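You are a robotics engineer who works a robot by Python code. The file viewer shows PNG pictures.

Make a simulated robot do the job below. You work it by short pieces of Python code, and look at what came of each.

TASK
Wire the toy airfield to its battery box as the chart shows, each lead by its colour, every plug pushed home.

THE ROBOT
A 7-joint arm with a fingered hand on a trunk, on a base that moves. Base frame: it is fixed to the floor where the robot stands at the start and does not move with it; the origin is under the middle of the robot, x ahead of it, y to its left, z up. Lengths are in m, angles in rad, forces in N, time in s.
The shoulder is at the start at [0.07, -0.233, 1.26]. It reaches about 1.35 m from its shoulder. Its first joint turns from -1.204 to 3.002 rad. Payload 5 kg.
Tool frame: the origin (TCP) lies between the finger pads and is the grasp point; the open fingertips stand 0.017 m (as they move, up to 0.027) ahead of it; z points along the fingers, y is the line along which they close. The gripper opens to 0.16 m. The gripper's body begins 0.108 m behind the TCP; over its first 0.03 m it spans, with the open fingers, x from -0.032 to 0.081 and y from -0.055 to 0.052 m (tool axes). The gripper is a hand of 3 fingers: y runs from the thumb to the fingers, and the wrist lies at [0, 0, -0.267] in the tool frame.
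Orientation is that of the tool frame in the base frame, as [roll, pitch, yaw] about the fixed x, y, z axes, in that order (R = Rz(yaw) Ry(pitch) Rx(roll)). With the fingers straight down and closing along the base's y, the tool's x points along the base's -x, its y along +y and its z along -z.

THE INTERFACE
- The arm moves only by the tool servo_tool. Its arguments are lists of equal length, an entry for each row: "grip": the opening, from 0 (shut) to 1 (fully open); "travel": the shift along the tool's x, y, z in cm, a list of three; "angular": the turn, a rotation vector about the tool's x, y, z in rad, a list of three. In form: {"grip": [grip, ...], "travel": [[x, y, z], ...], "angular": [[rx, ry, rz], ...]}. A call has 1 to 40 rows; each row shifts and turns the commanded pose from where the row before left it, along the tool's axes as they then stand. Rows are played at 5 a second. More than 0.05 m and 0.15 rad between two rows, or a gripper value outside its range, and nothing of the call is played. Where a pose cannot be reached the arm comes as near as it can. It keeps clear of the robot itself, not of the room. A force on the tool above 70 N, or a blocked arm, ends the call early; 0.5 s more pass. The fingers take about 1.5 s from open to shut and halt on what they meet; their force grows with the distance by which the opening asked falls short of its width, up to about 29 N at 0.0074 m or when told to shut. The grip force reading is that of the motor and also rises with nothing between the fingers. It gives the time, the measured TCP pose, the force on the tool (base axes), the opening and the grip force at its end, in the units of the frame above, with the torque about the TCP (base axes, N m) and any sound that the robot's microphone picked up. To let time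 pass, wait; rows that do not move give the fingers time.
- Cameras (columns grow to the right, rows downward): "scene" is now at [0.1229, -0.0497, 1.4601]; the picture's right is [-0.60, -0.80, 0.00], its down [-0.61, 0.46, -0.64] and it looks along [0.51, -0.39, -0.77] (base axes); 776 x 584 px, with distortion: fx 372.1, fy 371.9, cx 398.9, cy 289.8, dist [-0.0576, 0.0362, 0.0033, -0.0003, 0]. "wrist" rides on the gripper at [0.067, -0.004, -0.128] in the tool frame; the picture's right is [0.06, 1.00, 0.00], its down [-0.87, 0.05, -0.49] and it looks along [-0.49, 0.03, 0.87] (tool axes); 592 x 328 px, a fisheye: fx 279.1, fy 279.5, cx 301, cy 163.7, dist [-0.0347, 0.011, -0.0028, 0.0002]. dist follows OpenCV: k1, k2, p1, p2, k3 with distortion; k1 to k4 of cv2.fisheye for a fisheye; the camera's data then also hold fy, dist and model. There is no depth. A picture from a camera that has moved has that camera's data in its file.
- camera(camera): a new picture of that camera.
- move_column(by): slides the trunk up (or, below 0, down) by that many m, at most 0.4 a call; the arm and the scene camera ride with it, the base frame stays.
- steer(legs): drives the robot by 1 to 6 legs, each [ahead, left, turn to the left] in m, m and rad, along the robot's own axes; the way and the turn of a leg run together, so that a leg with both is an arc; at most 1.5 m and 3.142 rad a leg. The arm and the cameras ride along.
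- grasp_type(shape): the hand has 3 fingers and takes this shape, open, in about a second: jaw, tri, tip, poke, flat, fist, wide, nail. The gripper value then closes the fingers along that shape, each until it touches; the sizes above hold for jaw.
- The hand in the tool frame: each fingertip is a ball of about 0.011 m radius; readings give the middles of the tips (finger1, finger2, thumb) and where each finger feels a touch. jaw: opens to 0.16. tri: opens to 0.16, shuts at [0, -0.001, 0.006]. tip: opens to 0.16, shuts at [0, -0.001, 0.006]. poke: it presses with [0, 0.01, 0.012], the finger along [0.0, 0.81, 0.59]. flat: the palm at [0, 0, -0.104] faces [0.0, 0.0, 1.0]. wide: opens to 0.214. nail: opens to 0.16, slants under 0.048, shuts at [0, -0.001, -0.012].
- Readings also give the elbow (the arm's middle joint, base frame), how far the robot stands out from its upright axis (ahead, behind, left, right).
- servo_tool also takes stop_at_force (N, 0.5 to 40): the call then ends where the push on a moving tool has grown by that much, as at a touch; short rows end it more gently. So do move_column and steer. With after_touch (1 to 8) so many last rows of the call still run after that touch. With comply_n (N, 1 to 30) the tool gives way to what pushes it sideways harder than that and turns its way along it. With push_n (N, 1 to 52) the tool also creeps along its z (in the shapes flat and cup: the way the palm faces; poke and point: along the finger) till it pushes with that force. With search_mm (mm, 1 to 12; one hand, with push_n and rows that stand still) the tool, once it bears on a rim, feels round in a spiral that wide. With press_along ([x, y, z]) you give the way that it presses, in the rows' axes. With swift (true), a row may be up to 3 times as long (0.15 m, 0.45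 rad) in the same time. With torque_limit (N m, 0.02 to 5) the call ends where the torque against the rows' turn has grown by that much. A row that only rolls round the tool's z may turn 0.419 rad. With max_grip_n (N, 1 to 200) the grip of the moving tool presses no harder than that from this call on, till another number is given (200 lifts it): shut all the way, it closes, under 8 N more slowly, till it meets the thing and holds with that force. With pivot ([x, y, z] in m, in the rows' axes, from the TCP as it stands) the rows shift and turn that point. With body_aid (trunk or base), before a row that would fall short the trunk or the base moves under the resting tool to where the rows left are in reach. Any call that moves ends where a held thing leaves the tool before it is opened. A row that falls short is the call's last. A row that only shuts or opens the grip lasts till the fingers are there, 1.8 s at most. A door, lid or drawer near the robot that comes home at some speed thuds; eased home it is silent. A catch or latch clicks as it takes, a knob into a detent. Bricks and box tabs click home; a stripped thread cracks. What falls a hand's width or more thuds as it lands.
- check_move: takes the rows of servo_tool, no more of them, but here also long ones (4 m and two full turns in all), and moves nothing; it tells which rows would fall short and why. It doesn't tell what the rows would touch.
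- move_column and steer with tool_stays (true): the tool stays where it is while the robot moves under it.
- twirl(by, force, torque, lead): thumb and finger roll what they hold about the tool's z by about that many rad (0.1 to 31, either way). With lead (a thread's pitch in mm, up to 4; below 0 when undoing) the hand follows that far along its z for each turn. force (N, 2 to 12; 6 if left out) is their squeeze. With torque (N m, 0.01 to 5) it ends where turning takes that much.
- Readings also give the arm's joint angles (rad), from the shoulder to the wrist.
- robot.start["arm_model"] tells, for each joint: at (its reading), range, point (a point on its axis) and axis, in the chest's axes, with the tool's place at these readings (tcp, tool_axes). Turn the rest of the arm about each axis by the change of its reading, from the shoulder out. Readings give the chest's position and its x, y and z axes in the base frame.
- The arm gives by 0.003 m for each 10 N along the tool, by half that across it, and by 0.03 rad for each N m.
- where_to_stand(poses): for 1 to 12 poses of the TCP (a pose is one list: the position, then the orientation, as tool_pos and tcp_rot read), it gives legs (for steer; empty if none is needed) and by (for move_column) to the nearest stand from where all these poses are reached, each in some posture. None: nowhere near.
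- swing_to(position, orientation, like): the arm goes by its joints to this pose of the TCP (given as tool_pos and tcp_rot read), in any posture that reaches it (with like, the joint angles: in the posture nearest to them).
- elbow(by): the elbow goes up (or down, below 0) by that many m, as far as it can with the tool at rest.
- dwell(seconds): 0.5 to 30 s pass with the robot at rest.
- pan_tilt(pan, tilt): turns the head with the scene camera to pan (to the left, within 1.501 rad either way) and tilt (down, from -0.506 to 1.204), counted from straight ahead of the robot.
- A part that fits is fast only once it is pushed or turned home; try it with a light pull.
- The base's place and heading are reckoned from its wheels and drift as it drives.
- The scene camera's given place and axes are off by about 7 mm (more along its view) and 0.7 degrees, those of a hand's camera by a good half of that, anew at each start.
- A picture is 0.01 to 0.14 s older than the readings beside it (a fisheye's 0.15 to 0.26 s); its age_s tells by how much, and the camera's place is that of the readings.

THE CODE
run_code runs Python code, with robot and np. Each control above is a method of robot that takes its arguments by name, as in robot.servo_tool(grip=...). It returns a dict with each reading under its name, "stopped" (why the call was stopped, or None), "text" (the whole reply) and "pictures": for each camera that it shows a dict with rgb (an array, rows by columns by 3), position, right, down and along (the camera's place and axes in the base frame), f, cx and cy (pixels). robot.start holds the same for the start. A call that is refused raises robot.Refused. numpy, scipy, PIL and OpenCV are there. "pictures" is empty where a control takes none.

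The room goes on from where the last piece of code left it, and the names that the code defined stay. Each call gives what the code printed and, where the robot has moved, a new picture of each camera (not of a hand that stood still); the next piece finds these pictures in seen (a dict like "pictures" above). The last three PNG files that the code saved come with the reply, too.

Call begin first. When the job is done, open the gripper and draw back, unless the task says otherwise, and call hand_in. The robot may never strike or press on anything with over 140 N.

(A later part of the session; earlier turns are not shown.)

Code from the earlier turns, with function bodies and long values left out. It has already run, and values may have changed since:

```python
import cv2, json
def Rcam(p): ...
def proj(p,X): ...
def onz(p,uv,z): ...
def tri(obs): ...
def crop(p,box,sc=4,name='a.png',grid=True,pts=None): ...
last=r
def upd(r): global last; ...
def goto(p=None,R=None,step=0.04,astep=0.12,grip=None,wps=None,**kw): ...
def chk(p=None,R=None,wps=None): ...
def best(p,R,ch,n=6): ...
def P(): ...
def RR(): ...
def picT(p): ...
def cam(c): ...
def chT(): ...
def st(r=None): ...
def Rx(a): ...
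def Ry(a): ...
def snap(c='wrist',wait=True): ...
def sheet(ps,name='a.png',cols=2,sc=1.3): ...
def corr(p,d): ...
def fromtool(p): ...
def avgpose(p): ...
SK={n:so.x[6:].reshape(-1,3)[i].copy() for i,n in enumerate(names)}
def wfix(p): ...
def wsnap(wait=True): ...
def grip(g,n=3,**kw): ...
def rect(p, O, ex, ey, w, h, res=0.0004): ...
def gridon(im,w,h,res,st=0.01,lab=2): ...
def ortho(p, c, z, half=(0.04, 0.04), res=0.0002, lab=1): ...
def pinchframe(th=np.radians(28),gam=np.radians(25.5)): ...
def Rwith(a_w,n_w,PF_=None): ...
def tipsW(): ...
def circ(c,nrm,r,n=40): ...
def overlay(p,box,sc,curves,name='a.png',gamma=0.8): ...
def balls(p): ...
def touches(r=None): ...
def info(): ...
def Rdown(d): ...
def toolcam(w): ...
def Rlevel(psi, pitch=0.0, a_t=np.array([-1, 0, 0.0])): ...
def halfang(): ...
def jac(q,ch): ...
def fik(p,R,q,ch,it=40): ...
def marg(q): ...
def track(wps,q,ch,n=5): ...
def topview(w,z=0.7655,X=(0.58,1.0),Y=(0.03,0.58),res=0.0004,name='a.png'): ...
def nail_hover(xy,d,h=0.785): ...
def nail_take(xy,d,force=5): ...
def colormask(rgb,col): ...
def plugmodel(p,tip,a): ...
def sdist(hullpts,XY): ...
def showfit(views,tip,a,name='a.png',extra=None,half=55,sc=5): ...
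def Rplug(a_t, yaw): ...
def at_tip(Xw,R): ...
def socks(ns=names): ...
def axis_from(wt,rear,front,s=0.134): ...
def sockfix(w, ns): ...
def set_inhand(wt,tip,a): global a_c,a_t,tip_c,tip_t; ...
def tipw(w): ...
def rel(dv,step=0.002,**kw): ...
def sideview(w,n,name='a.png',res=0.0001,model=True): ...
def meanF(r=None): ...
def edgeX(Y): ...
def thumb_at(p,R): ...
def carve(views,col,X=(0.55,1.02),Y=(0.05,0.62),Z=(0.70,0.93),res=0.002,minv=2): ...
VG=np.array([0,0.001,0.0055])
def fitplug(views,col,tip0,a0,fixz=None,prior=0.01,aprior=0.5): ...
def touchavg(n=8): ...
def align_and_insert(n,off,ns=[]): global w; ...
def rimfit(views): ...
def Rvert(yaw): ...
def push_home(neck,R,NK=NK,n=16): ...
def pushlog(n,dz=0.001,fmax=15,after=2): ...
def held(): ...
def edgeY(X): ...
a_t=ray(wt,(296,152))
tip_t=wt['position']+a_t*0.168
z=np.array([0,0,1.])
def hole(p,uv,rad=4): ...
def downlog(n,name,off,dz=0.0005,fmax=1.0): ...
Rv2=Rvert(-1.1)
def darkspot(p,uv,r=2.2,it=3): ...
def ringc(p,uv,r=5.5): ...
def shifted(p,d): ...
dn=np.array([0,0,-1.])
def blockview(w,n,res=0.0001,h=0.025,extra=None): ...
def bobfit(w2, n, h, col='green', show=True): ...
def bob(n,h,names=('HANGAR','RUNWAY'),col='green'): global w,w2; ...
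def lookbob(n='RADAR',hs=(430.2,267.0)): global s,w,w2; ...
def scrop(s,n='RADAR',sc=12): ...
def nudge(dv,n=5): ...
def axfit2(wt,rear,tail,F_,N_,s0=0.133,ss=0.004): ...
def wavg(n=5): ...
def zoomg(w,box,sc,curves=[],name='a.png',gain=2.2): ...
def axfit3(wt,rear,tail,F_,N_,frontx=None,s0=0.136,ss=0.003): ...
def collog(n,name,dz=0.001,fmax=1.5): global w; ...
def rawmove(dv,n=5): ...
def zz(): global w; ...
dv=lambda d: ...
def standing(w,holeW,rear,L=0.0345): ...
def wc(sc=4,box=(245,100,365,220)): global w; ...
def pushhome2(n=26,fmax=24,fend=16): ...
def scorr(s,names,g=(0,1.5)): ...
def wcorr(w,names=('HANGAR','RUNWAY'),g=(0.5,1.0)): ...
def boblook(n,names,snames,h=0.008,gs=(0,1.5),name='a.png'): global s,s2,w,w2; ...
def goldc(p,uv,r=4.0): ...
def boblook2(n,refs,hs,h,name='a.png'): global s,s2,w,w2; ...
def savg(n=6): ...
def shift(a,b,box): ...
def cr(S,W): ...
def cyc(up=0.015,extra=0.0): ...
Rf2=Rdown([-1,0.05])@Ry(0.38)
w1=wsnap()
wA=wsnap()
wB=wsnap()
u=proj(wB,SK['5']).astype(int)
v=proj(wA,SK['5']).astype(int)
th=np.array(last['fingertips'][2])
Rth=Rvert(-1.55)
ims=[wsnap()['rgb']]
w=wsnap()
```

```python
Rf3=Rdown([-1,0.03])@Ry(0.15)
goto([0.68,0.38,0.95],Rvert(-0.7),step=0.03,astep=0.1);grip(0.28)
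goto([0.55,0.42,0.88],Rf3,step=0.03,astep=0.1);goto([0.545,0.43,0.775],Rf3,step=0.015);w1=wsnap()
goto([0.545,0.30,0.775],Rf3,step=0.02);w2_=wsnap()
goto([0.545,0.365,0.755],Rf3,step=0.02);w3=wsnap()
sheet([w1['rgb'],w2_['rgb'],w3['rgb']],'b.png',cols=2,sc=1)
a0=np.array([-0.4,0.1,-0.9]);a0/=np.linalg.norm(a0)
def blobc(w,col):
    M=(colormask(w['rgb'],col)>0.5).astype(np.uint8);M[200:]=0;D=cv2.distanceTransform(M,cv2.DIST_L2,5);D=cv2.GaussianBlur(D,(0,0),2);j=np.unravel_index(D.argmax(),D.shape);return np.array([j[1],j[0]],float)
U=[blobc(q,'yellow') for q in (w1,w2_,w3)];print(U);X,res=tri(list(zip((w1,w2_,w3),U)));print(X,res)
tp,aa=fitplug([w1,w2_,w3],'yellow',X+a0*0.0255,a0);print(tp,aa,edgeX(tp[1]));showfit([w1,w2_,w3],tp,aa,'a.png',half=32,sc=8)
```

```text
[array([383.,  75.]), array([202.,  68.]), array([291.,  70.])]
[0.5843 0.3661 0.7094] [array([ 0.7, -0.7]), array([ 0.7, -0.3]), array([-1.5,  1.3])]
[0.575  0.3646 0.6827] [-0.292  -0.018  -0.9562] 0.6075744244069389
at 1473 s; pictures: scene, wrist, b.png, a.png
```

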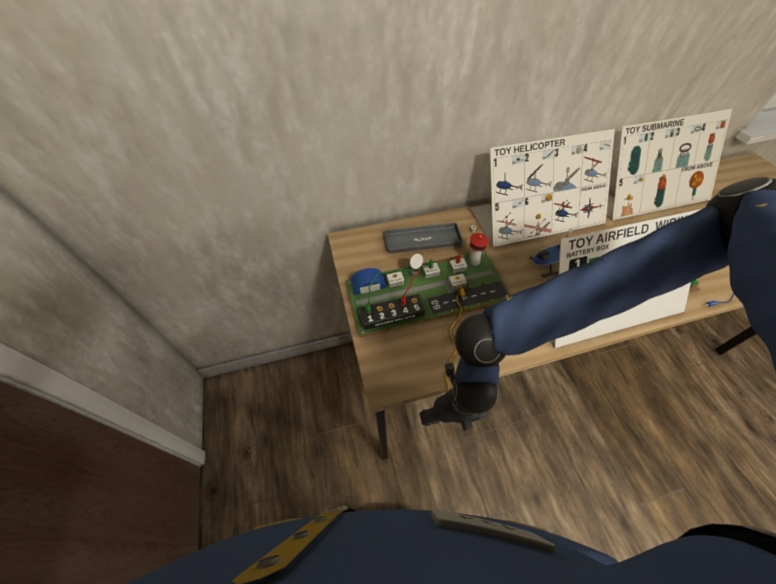

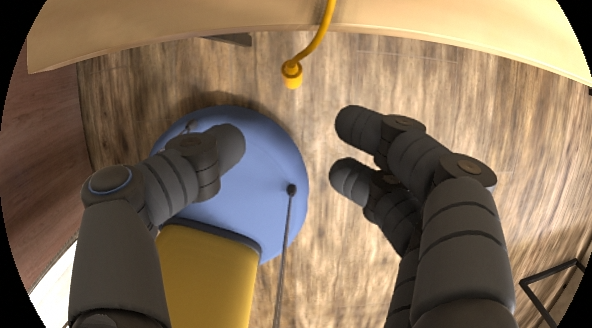

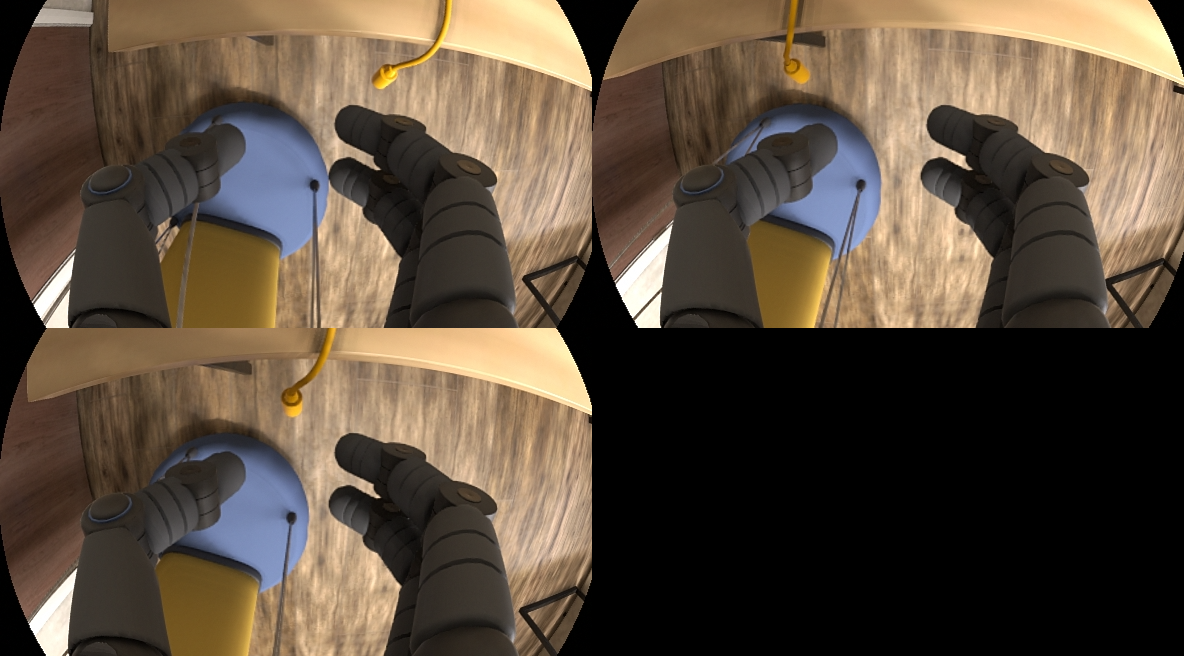

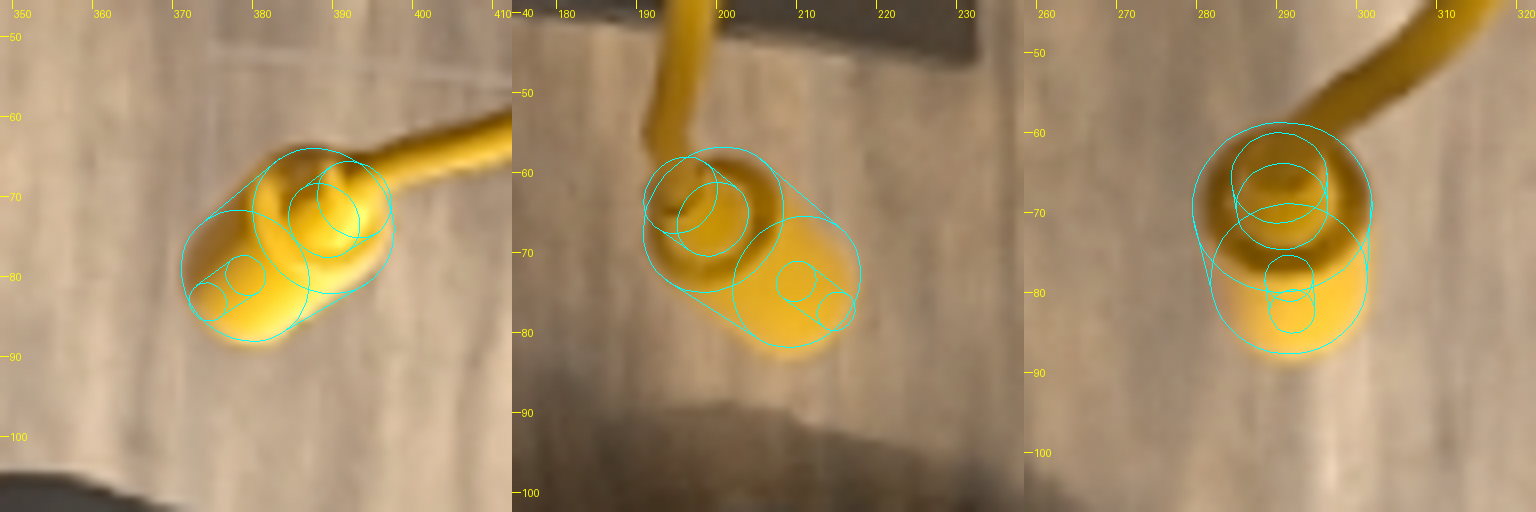

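```python
A=tp-aa*0.0375;gp=A+aa*0.0095;print(gp)
Rgf=Rdown([-1,0.03])@Ry(0.16)
goto(gp+[-0.03,0,0]-Rgf@VG,Rgf,step=0.005,astep=0.03,stop_at_force=2);w4=wsnap()
tp,aa=fitplug([w1,w2_,w4],'yellow',tp,aa);A=tp-aa*0.0375;gp=A+aa*0.0095;print(gp,aa)
goto(gp+[-0.002,0,0]-Rgf@VG,Rgf,step=0.002,stop_at_force=2);upd(robot.dwell(seconds=1));w5=wsnap();info();print(P()+RR()@VG-gp,meanF(last))
overlay(w5,(240,90,370,210),8,plugmodel(w5,tp,aa),'a.png',gamma=0.8)
```

```text
[0.5832 0.3651 0.7095]
[0.5839 0.3658 0.7079] [-0.2056 -0.0118 -0.9786]
t 1480.3 p [0.5807 0.3653 0.7152] F [-0.5  0.2 -0.5] op 0.044 gf 0.1 tips [[0.0151, 0.0334, 0.0061], [-0.0144, 0.0327, 0.0065], [0.0003, -0.0337, 0.0051]] touch None h [-0.0483 -0.0536 -0.0498] {}
[-0.0023 -0.0015  0.0018] [-0.1 -0.1  0.1]
at 1480 s; pictures: scene, wrist, a.png
```

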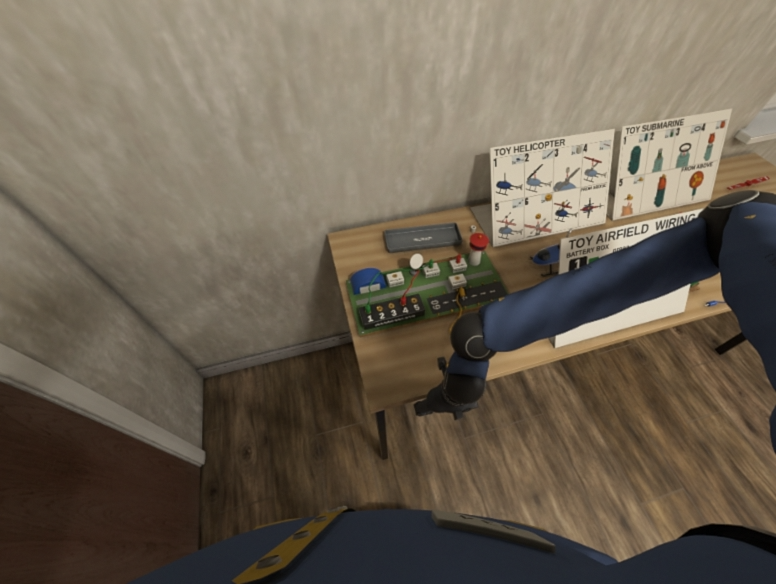

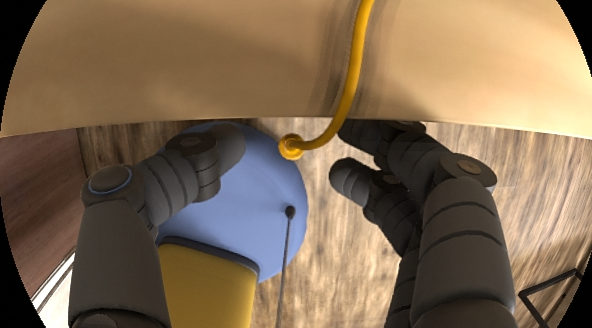

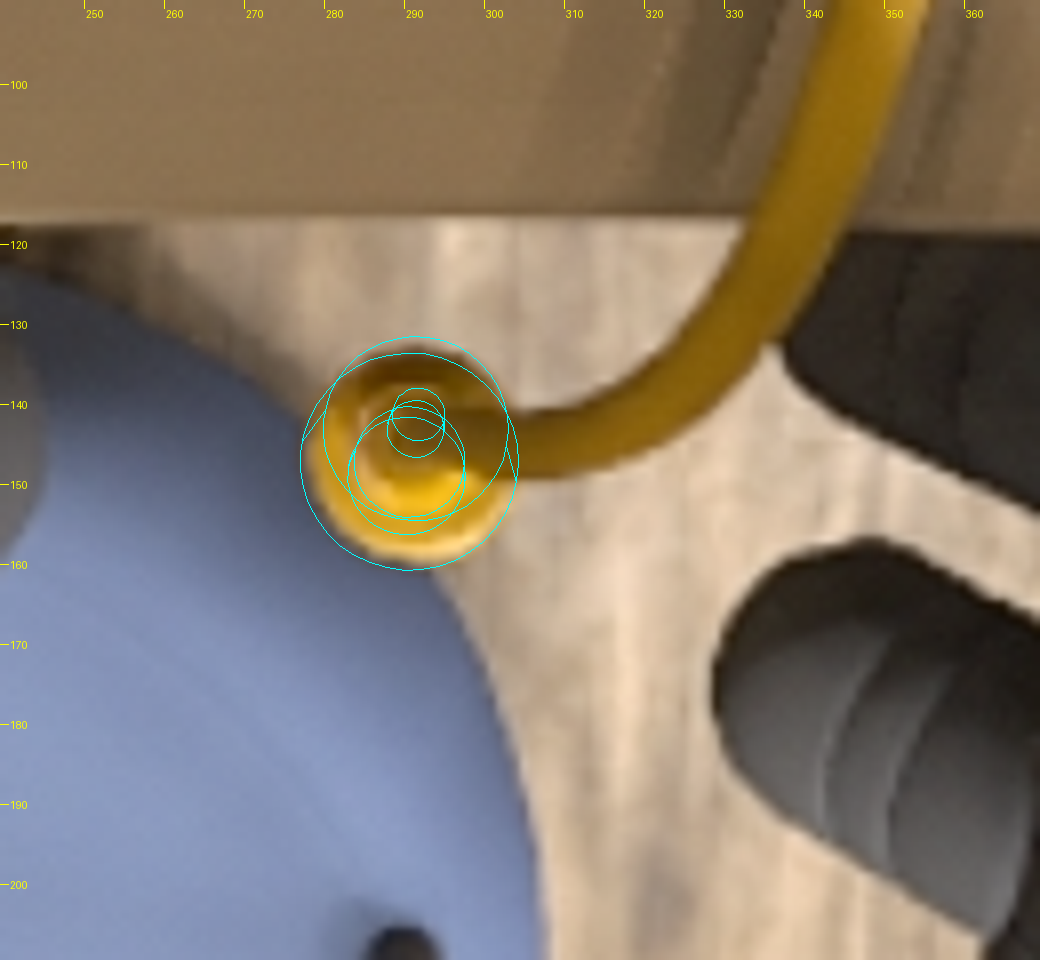

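```python
rawmove([0.001,0,-0.0005]);grip(0.12,max_grip_n=5);grip(0.07);grip(0.0,n=6,max_grip_n=5);info()
T_,F_,sd=touchavg(6);N_=T_-F_;print((N_/np.linalg.norm(N_,axis=1)[:,None]).round(2),np.linalg.norm(N_,axis=1))
w=wavg(2);zoomg(w,(265,115,335,185),11,gain=1.2);
```

```text
[0.5822 0.3658 0.7164] [ 0.3  0.2 -0.5] 0.0 None
t 1486.0 p [0.5822 0.3658 0.7164] F [-0.  -0.7 -1.4] op 0.0 gf 4.8 tips [[0.0153, 0.0108, 0.0068], [-0.0147, 0.0099, 0.0062], [0.0, -0.0101, 0.0054]] touch [[0.0076, 0.0084, 0.0038], [-0.0068, 0.0075, 0.0106], [0.0013, -0.0003, 0.0051]] h [-0.0478 -0.0522 -0.0489] {}
[[-0.97 -0.1  -0.23]
 [ 0.92 -0.34  0.2 ]
 [-0.05  1.    0.08]] [0.0085 0.0089 0.0107]
at 1490 s; pictures: scene, wrist, a.png
```

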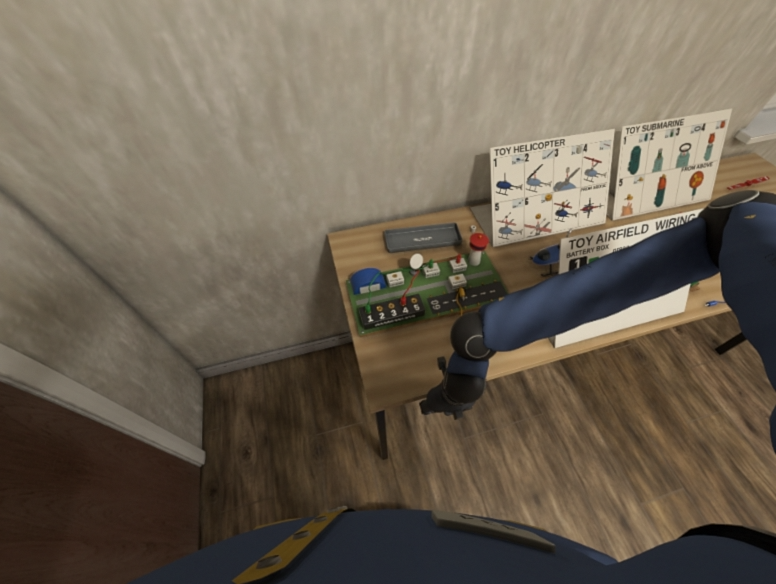

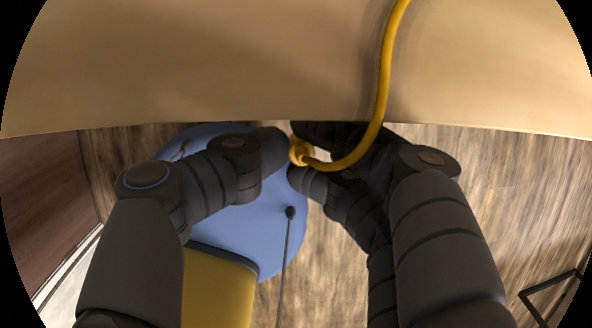

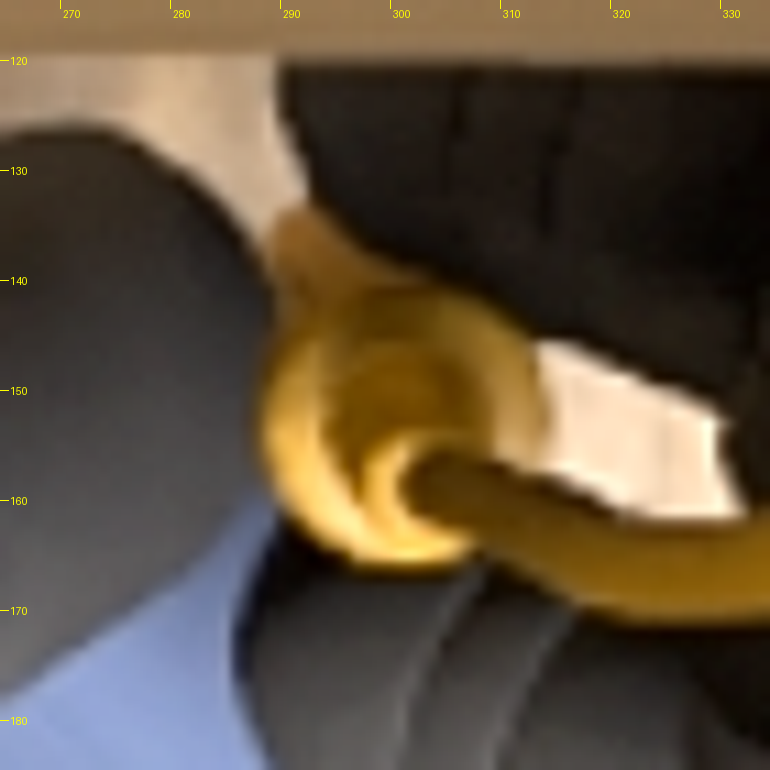

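```python
wps=[([0.574,0.368,0.74],Rgf),([0.58,0.372,0.80],Rgf),([0.615,0.385,0.89],Rvert(-0.3)),([0.69,0.365,1.01],Rvert(-0.7)),([0.78,0.32,1.08],Rv2),([0.84,0.30,1.14],Rv2),([0.87,0.29,1.21],Rv2)]
r=chk(wps=wps)
if 'every row' in r['text']:
    goto(wps=wps[:2],step=0.005,stop_at_force=3);goto(wps=wps[2:],step=0.009,astep=0.04);upd(robot.dwell(seconds=4));w=wavg(2);s=cam('scene');info()
    crop(w,(250,0,410,120),6,'a.png');crop(s,(400,200,540,350),6,'b.png')
```

```text
every row is in reach
fingertips at the last pose, as now bent (base frame): [[0.902, -0.11, 1.204], [0.901, -0.08, 1.204], [0.922, -0.094, 1.206]]
t 1512.3 p [0.8673 0.2882 1.2091] F [-1.  -0.7 -0.4] op 0.0 gf 4.0 tips [[0.0151, 0.0098, 0.006], [-0.0147, 0.0099, 0.0062], [-0.0004, -0.01, 0.0036]] touch [[0.0068, 0.009, 0.0032], [-0.0058, 0.0082, 0.0072], [0.0006, 0.0002, 0.0054]] h [0.443  0.4428 0.4456] {}
at 1513 s; pictures: scene, wrist, a.png, b.png
```

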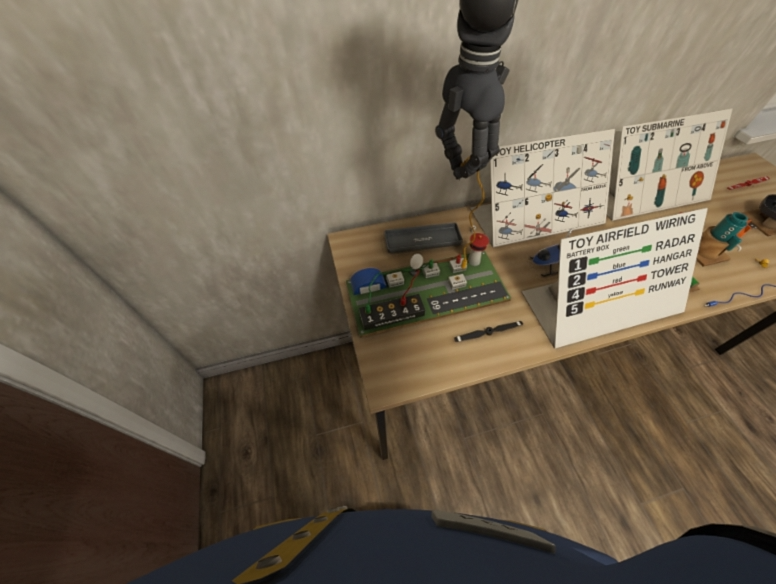

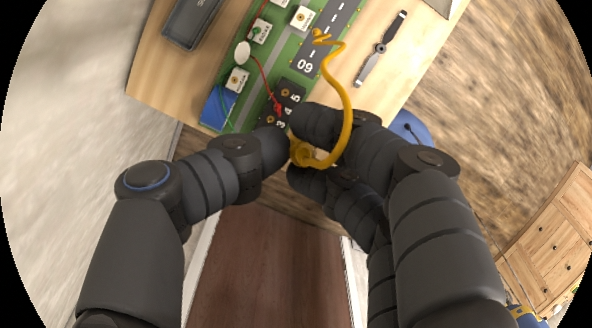

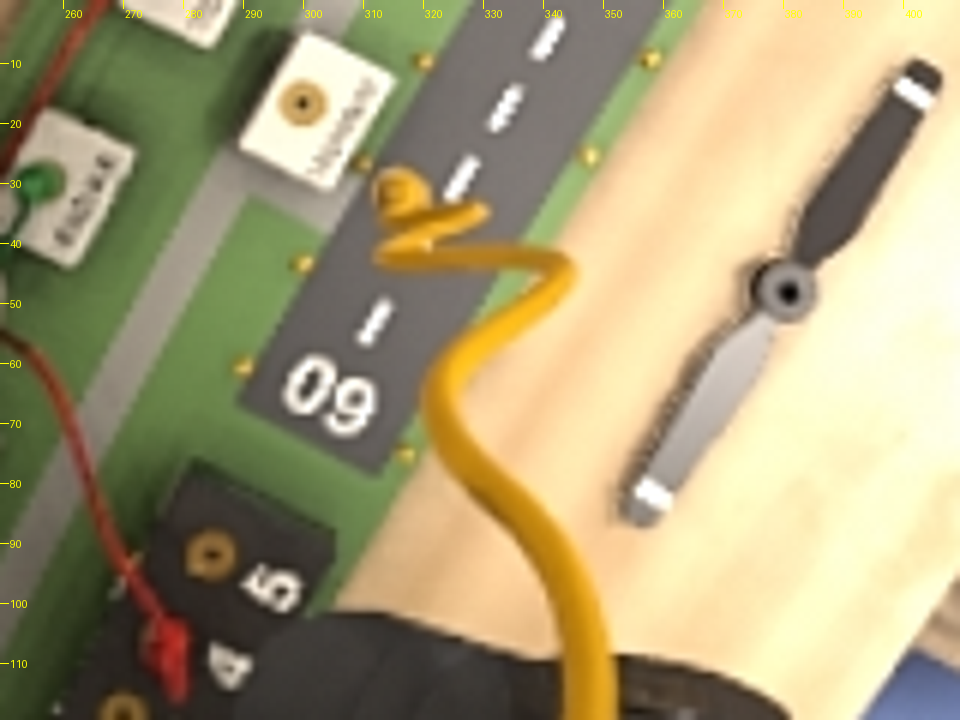

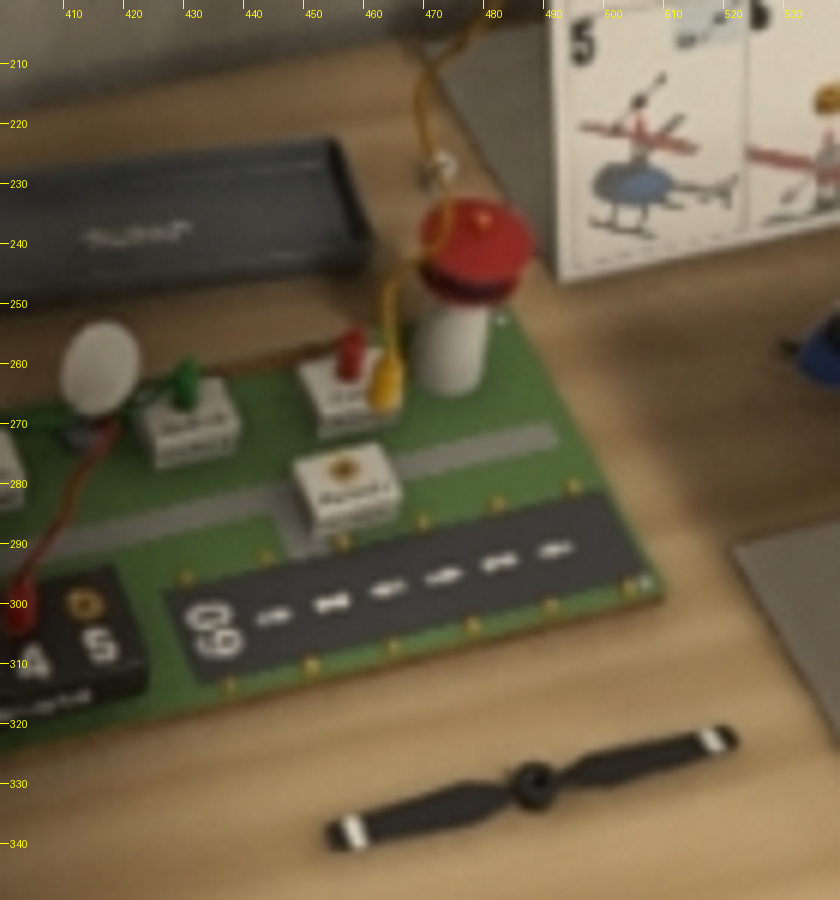

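```python
hW=darkspot(w,(299.8,16.7));dR=hW-proj(w,SK['RUNWAY']);dH=darkspot(w,proj(w,SK['HANGAR'])+[1,1.2])-proj(w,SK['HANGAR']);d5=darkspot(w,proj(w,SK['5'])+[1,1.2])-proj(w,SK['5']);print(dR,dH,d5)
refs=[('HANGAR',dR-dH),('5',dR-d5)];hs=np.array([456.7,277.5])-proj(s,SK['RUNWAY']);print(hs)
w2=shifted(w,dR);s2=shifted(s,hs)
X,res=tri([(s2,np.array([463.6,263.3])),(w2,np.array([316,32.]))]);print(X-SK['RUNWAY'],res)
X=onz(w2,np.array([316,32.]),X[2]);e=SK['RUNWAY']+[0,0,0.0255]-X;print(e)
for k in range(4): rawmove([e[0]/4,e[1]/4,0],n=2)
upd(robot.dwell(seconds=3));cyc(0.01,e[2]+0.028);cyc(0.005,-0.012)
def boblook3(n,refs,hs,h,name='a.png',gamma=1.5):
    global w,s,w2,s2
    w=wavg(2);s=savg(3)
    d=np.array([darkspot(w,proj(w,SK[m])+[1,1.2])-proj(w,SK[m])+c for m,c in refs]);print(d.round(2).tolist());w2=shifted(w,d.mean(0));s2=shifted(s,hs)
    u=proj(s2,SK[n]).astype(int);v=proj(w2,SK[n]).astype(int);cv=plugmodel(w2,SK[n]+[0,0,h],dn)
    a=np.array(overlay(w2,(v[0]-13,v[1]-13,v[0]+15,v[1]+15),24,cv[4:6]+[circ(SK[n],z,0.0074)],name,gamma=gamma))
    b=np.array(overlay(s2,(u[0]-14,u[1]-20,u[0]+14,u[1]+8),24,plugmodel(s2,SK[n]+[0,0,h],dn)[:8]+[circ(SK[n],z,0.0074)],name,gamma=0.8))
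    sheet([a,b],name,cols=2,sc=1);print('ideal body centre px',proj(w2,SK[n]+[0,0,h+0.0255]).round(1),'cam',(w['position']-SK[n]).round(3));return a,b
boblook3('RUNWAY',refs,hs,0.016);
```

```text
[1.0603 1.5695] [1.4887 1.4418] [1.2746 1.5199]
[0.3809 1.8807]
[-0.0341  0.0078  0.1071] [array([-0.4, -0.1]), array([ 0.6, -0.3])]
[ 0.0335 -0.0088 -0.0816]
[0.8748 0.2872 1.211 ] [ 0.2 -0.5 -1.3] 3.7 [[0.0075, 0.0091, 0.0036], [-0.0058, 0.0082, 0.0067], [-0.0001, 0.0006, 0.0043]]
[0.8847 0.2847 1.2107] [ 0.3 -0.7  0.1] 3.7 [[0.0069, 0.0089, 0.0046], [-0.0064, 0.0083, 0.0064], [0.0002, -0.0003, 0.0053]]
[0.8941 0.2824 1.2101] [-0.3  0.4 -1.3] 3.5 [[0.0073, 0.0093, 0.0041], [-0.0063, 0.0081, 0.0067], [0.0004, 0.0005, 0.005]]
[0.9012 0.281  1.2111] [-0.3  0.3  0.5] 3.5 [[0.0068, 0.0089, 0.0042], [-0.0062, 0.0076, 0.0068], [-0.0006, 0.0004, 0.0048]]
[[0.06, 1.42], [-0.13, 3.12]]
ideal body centre px [315.9  32.9] cam [ 0.031 -0.005  0.473]
at 1539 s; pictures: scene, wrist, a.png
```

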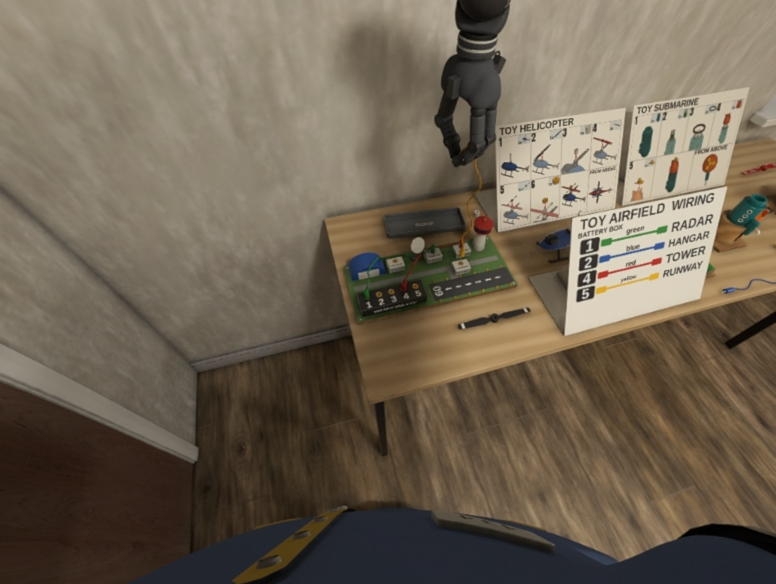

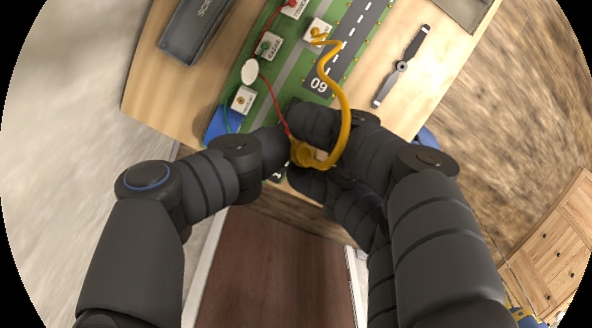

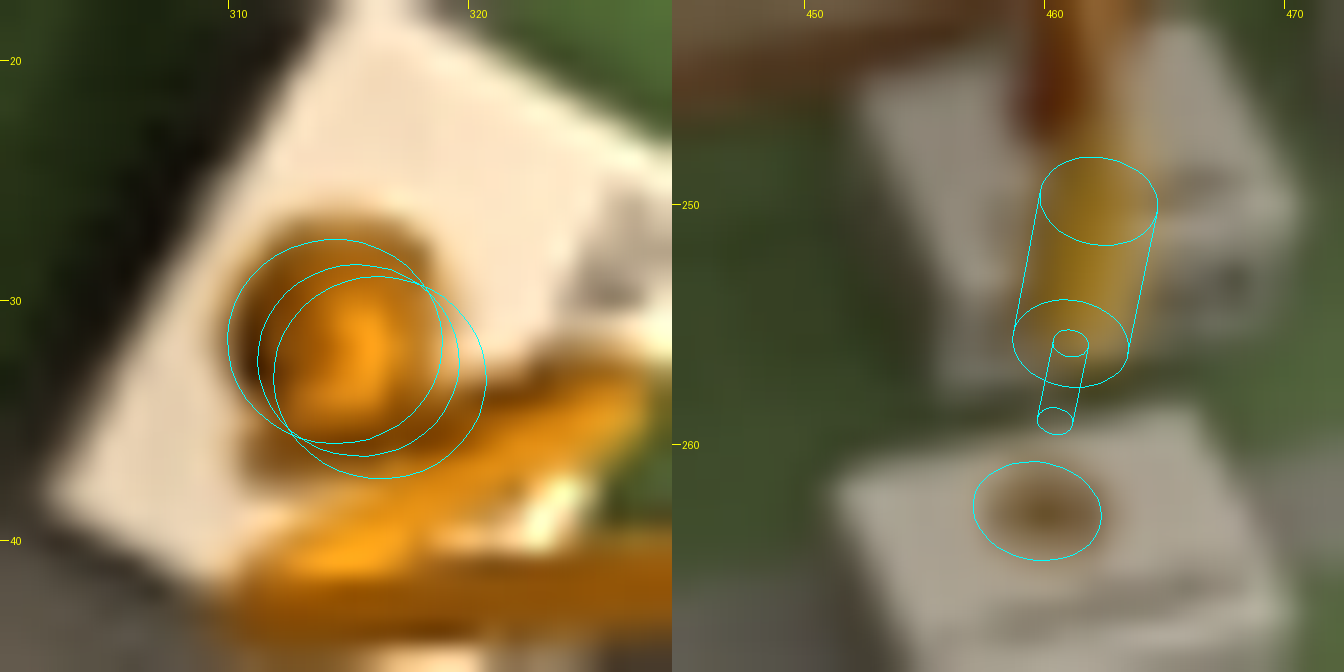

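```python
refs=refs[:1];hs=hs+[0.3,0]
rawmove([-0.0013,-0.0006,0]);cyc(0.015,0.0);cyc(0.012,-0.004);boblook3('RUNWAY',refs,hs,0.013);
```

```text
[0.9016 0.2807 1.1448] [ 0.2  0.1 -0.4] 3.6 [[0.0074, 0.0083, 0.0032], [-0.0055, 0.008, 0.0071], [-0.0002, 0.0001, 0.0055]]
[[0.57, 0.62]]
ideal body centre px [315.   31.6] cam [ 0.03  -0.006  0.468]
at 1557 s; pictures: scene, wrist, a.png
```

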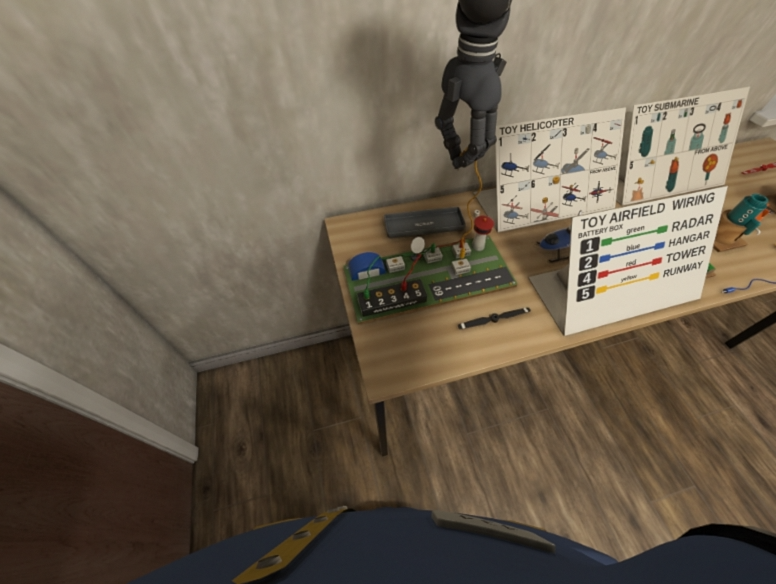

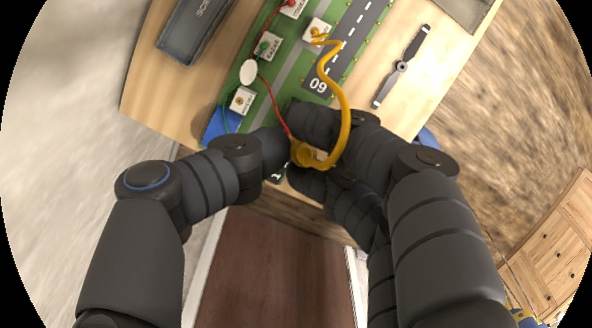

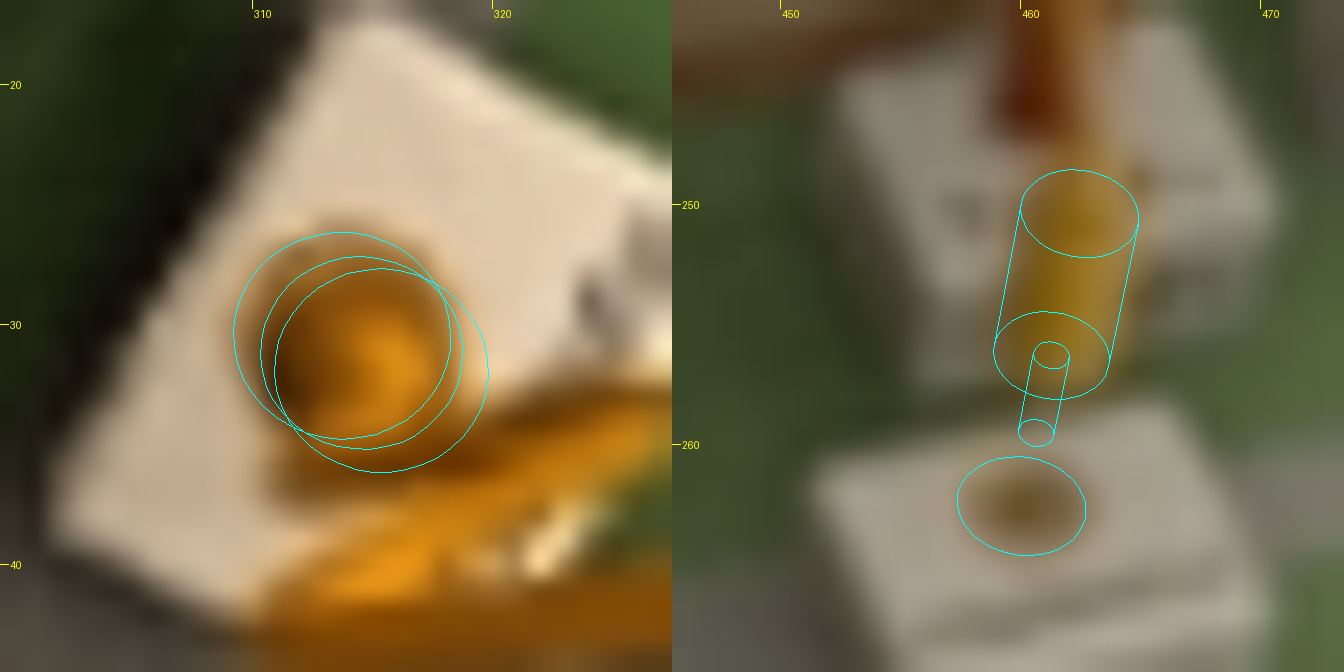

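```python
A_=[];B_=[];h=0.013
for dz in (0.006,0.005,0.004,0.004):
    upd(robot.move_column(by=-dz));upd(robot.dwell(seconds=2));h-=dz
    a,b=boblook3('RUNWAY',refs,hs,max(h,-0.002));A_.append(cv2.resize(a,(400,400)));B_.append(cv2.resize(b,(400,400)))
sheet(A_+B_,'a.png',cols=4,sc=1);print(P())
```

```text
[[0.27, 0.99]]
ideal body centre px [314.8  31.6] cam [ 0.029 -0.005  0.463]
[[0.38, 1.0]]
ideal body centre px [315.1  31.8] cam [ 0.03  -0.006  0.457]
[[0.19, 1.44]]
ideal body centre px [314.7  31.2] cam [ 0.029 -0.005  0.453]
[[0.39, 1.43]]
ideal body centre px [315.1  31.6] cam [ 0.029 -0.005  0.449]
[0.9003 0.2805 1.1222]
at 1570 s; pictures: scene, wrist, a.png
```

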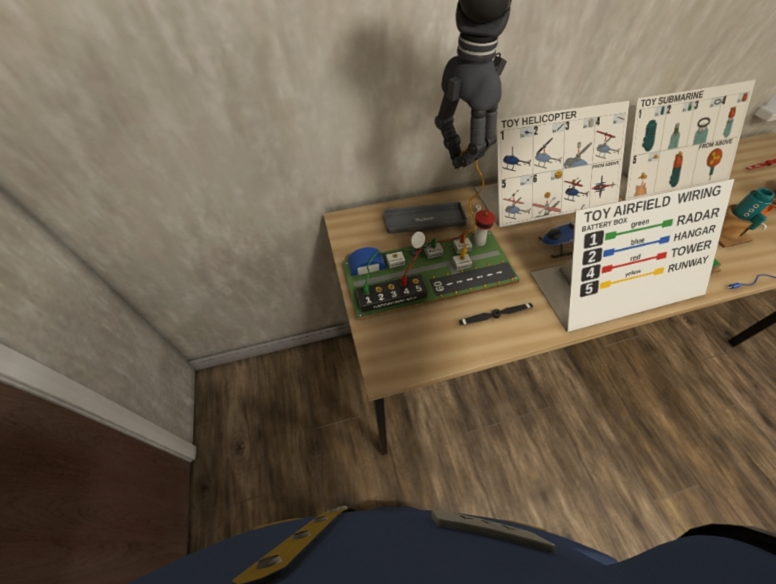

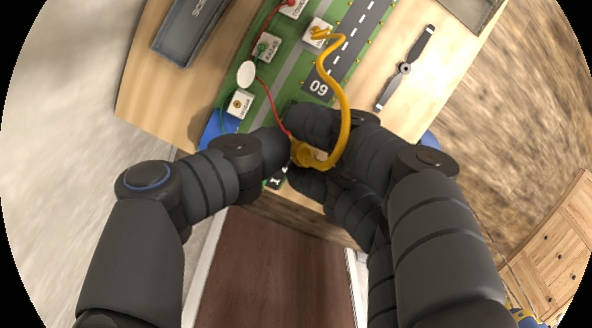

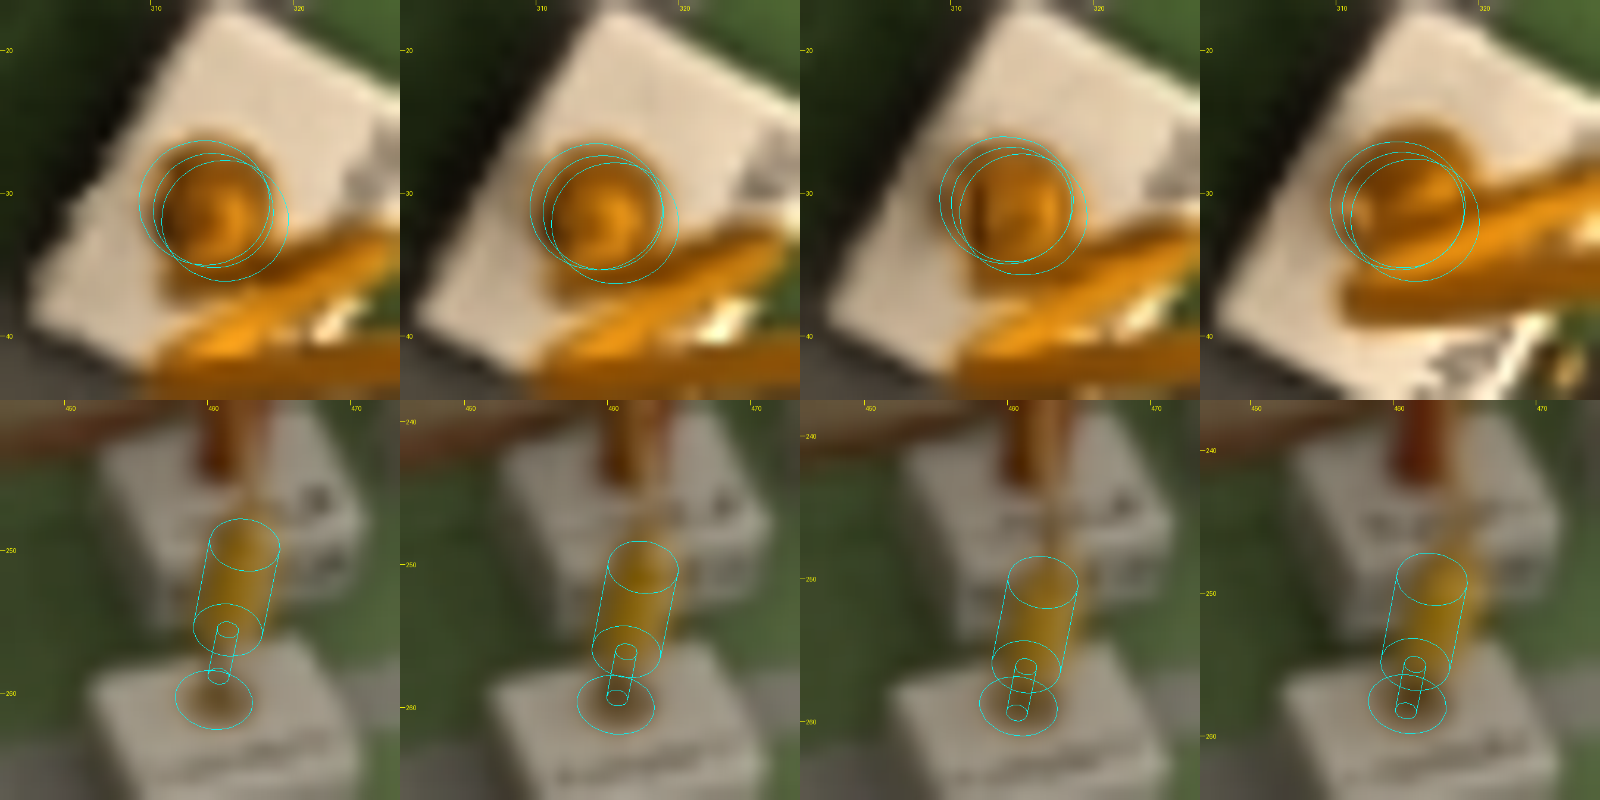

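```python
Rq=Rplug([-0.2,-0.1,0.97],-1.4)
wps=[([0.87,0.32,1.08],Rv2),([0.82,0.365,0.99],Rq),([0.80,0.372,0.91],Rq),([0.80,0.372,0.865],Rq)];sc_=[]
for seg in (wps[:2],wps[2:]):
    goto(wps=seg,step=0.006,astep=0.03);upd(robot.dwell(seconds=1));s=cam('scene');sc_.append(np.array(crop(s,(390,210,540,350),5,'a.png')))
sheet(sc_,'b.png',cols=2,sc=1)
T_,F_,sd=touchavg(8);N_=T_-F_;print(F_.round(4),(N_/np.linalg.norm(N_,axis=1)[:,None]).round(2),np.linalg.norm(N_,axis=1))
w=wavg(4);zoomg(w,(275,122,330,177),15,gain=1.3);
```

```text
[[ 0.0151  0.0082  0.0066]
 [-0.0147  0.0099  0.0062]
 [-0.0004 -0.01    0.0036]] [[-0.95 -0.05 -0.31]
 [ 0.99 -0.1   0.1 ]
 [ 0.1   0.99  0.11]] [0.0084 0.0087 0.0111]
at 1589 s; pictures: scene, wrist, b.png, a.png
```

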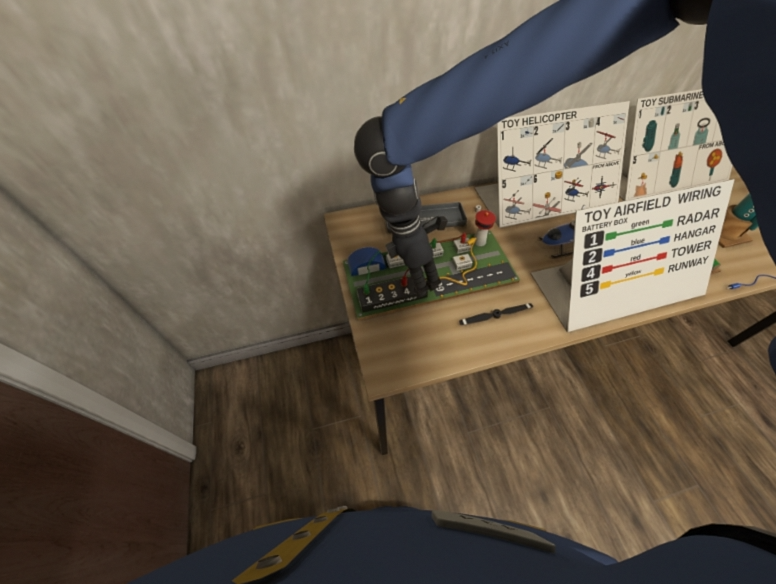

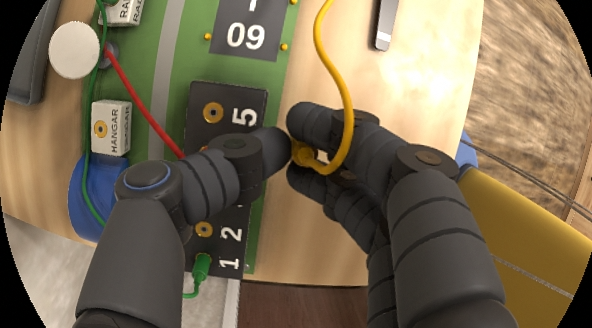

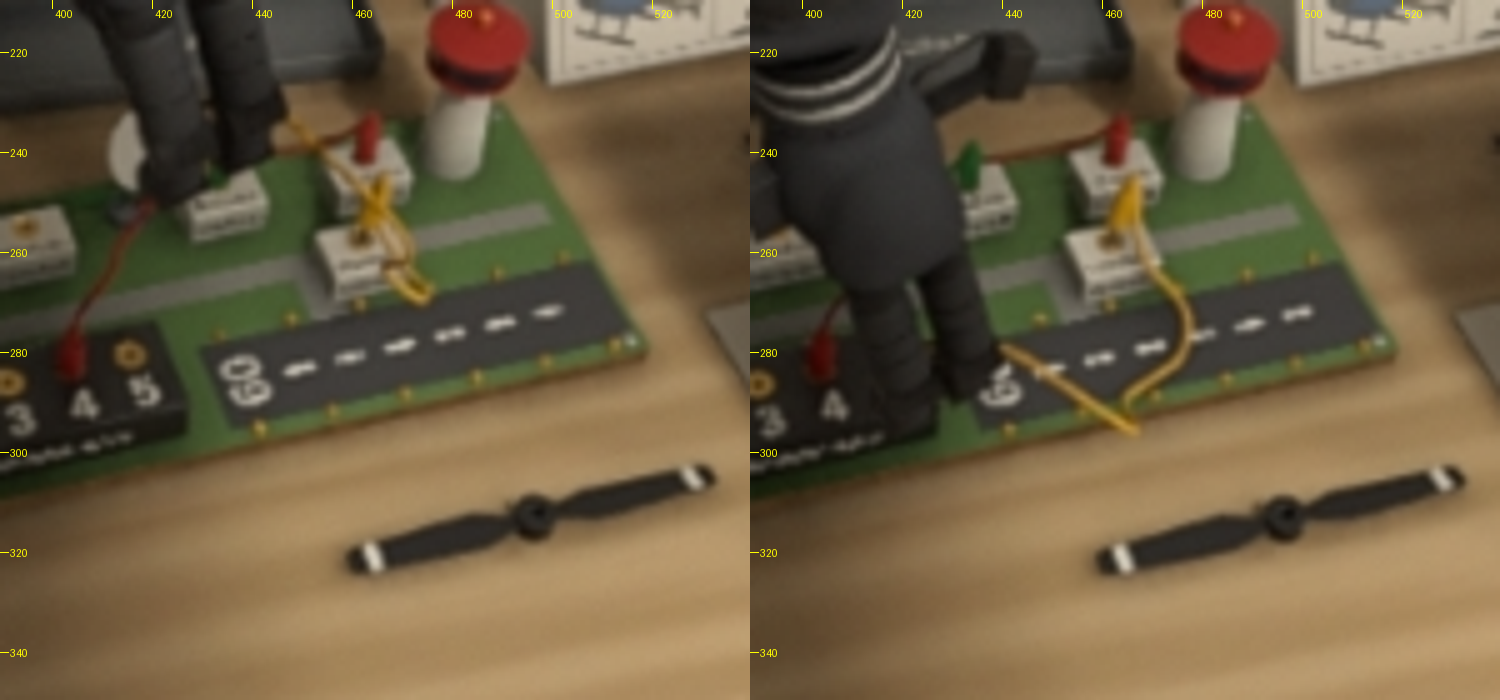

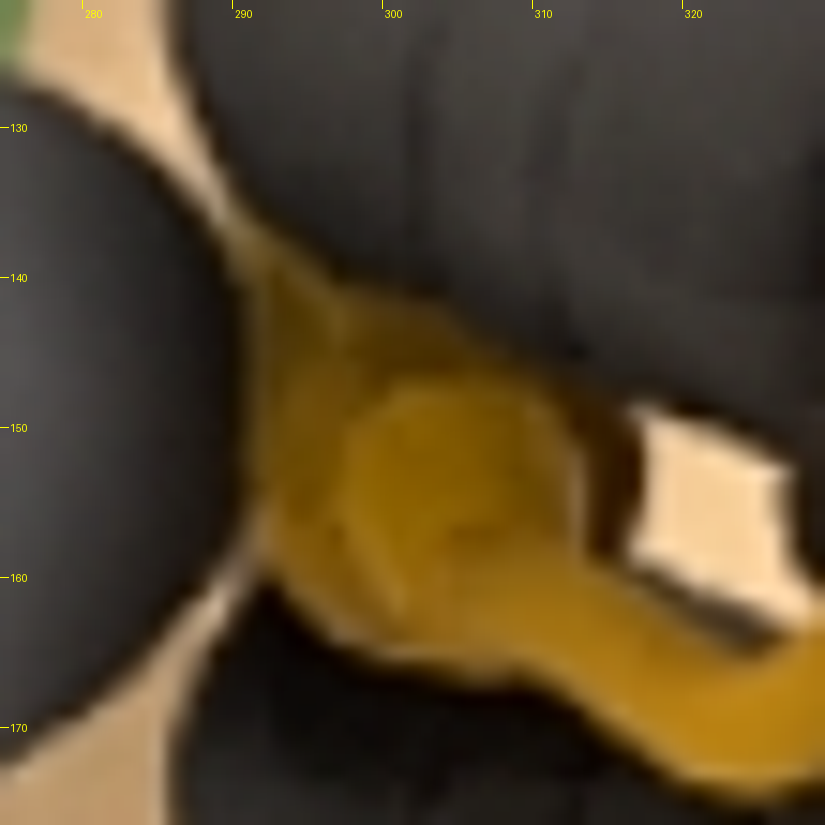

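```python
wt=toolcam(w);tp,aa=axfit3(wt,np.array([305.0,154.1]),np.array([308,160.5]),F_,N_,301.0,s0=0.132);print(tp,aa);set_inhand(wt,tp,aa)
Rq=Rplug(a_t,-1.4);print('balls rel tip',((Rq@(F_-tip_t).T).T).round(4))
off=sockfix(w,['5'])
goto(at_tip(SK['5']+off+[-0.05,-0.002,0.014],Rq),Rq,step=0.004,astep=0.03,stop_at_force=2)
goto(at_tip(SK['5']+off+[-0.018,-0.002,0.012],Rq),Rq,step=0.003,stop_at_force=2);upd(robot.dwell(seconds=1));w=wavg(3);info()
print(hole(w,proj(w,SK['5'])),proj(w,SK['5']),hole(w,proj(w,SK['HANGAR'])),proj(w,SK['HANGAR']))
sheet([np.array(zoomg(w,(275,122,330,177),14,plugmodel(w,tipw(w),Rcam(w)@a_c),gain=1.3)),np.array(overlay(w,(230,80,340,190),7,[circ(SK['5'],z,0.0072)]))],'a.png',cols=2,sc=1)
```

```text
res [ 0.7  0.7 -0.8 -0.6 -1.4 -1.1 -0.7  1.2 -0.2] s 0.13549092934956442 A [ 0.0018  0.008  -0.0003]
[-0.0057  0.0055  0.0363] [-0.2026 -0.0651  0.9771]
balls rel tip [[ 0.0018 -0.0143  0.0335]
 [-0.0048  0.0143  0.0279]
 [ 0.0172  0.0042  0.0321]]
offsets []
Traceback (most recent call last):
  File "code183", line 5, in <module>
    goto(at_tip(SK['5']+off+[-0.05,-0.002,0.014],Rq),Rq,step=0.004,astep=0.03,stop_at_force=2)
    ~~~~^^^^^^^^^^^^^^^^^^^^^^^^^^^^^^^^^^^^^^^^^^^^^^^^^^^^^^^^^^^^^^^^^^^^^^^^^^^^^^^^^^^^^^
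  File "code5", line 28, in goto
    rows=mkrows(wps or [(p,R)],step=step,astep=astep,grip=grip)
  File "code5", line 17, in mkrows
    n=max(1,int(np.ceil(max(np.linalg.norm(p1-p0)/step,np.linalg.norm(rv)/astep)-1e-9)))
            ~~~^^^^^^^^^^^^^^^^^^^^^^^^^^^^^^^^^^^^^^^^^^^^^^^^^^^^^^^^^^^^^^^^^^^^^^^^
ValueError: cannot convert float NaN to integer
at 1589 s; pictures: none, as the robot has not moved
```

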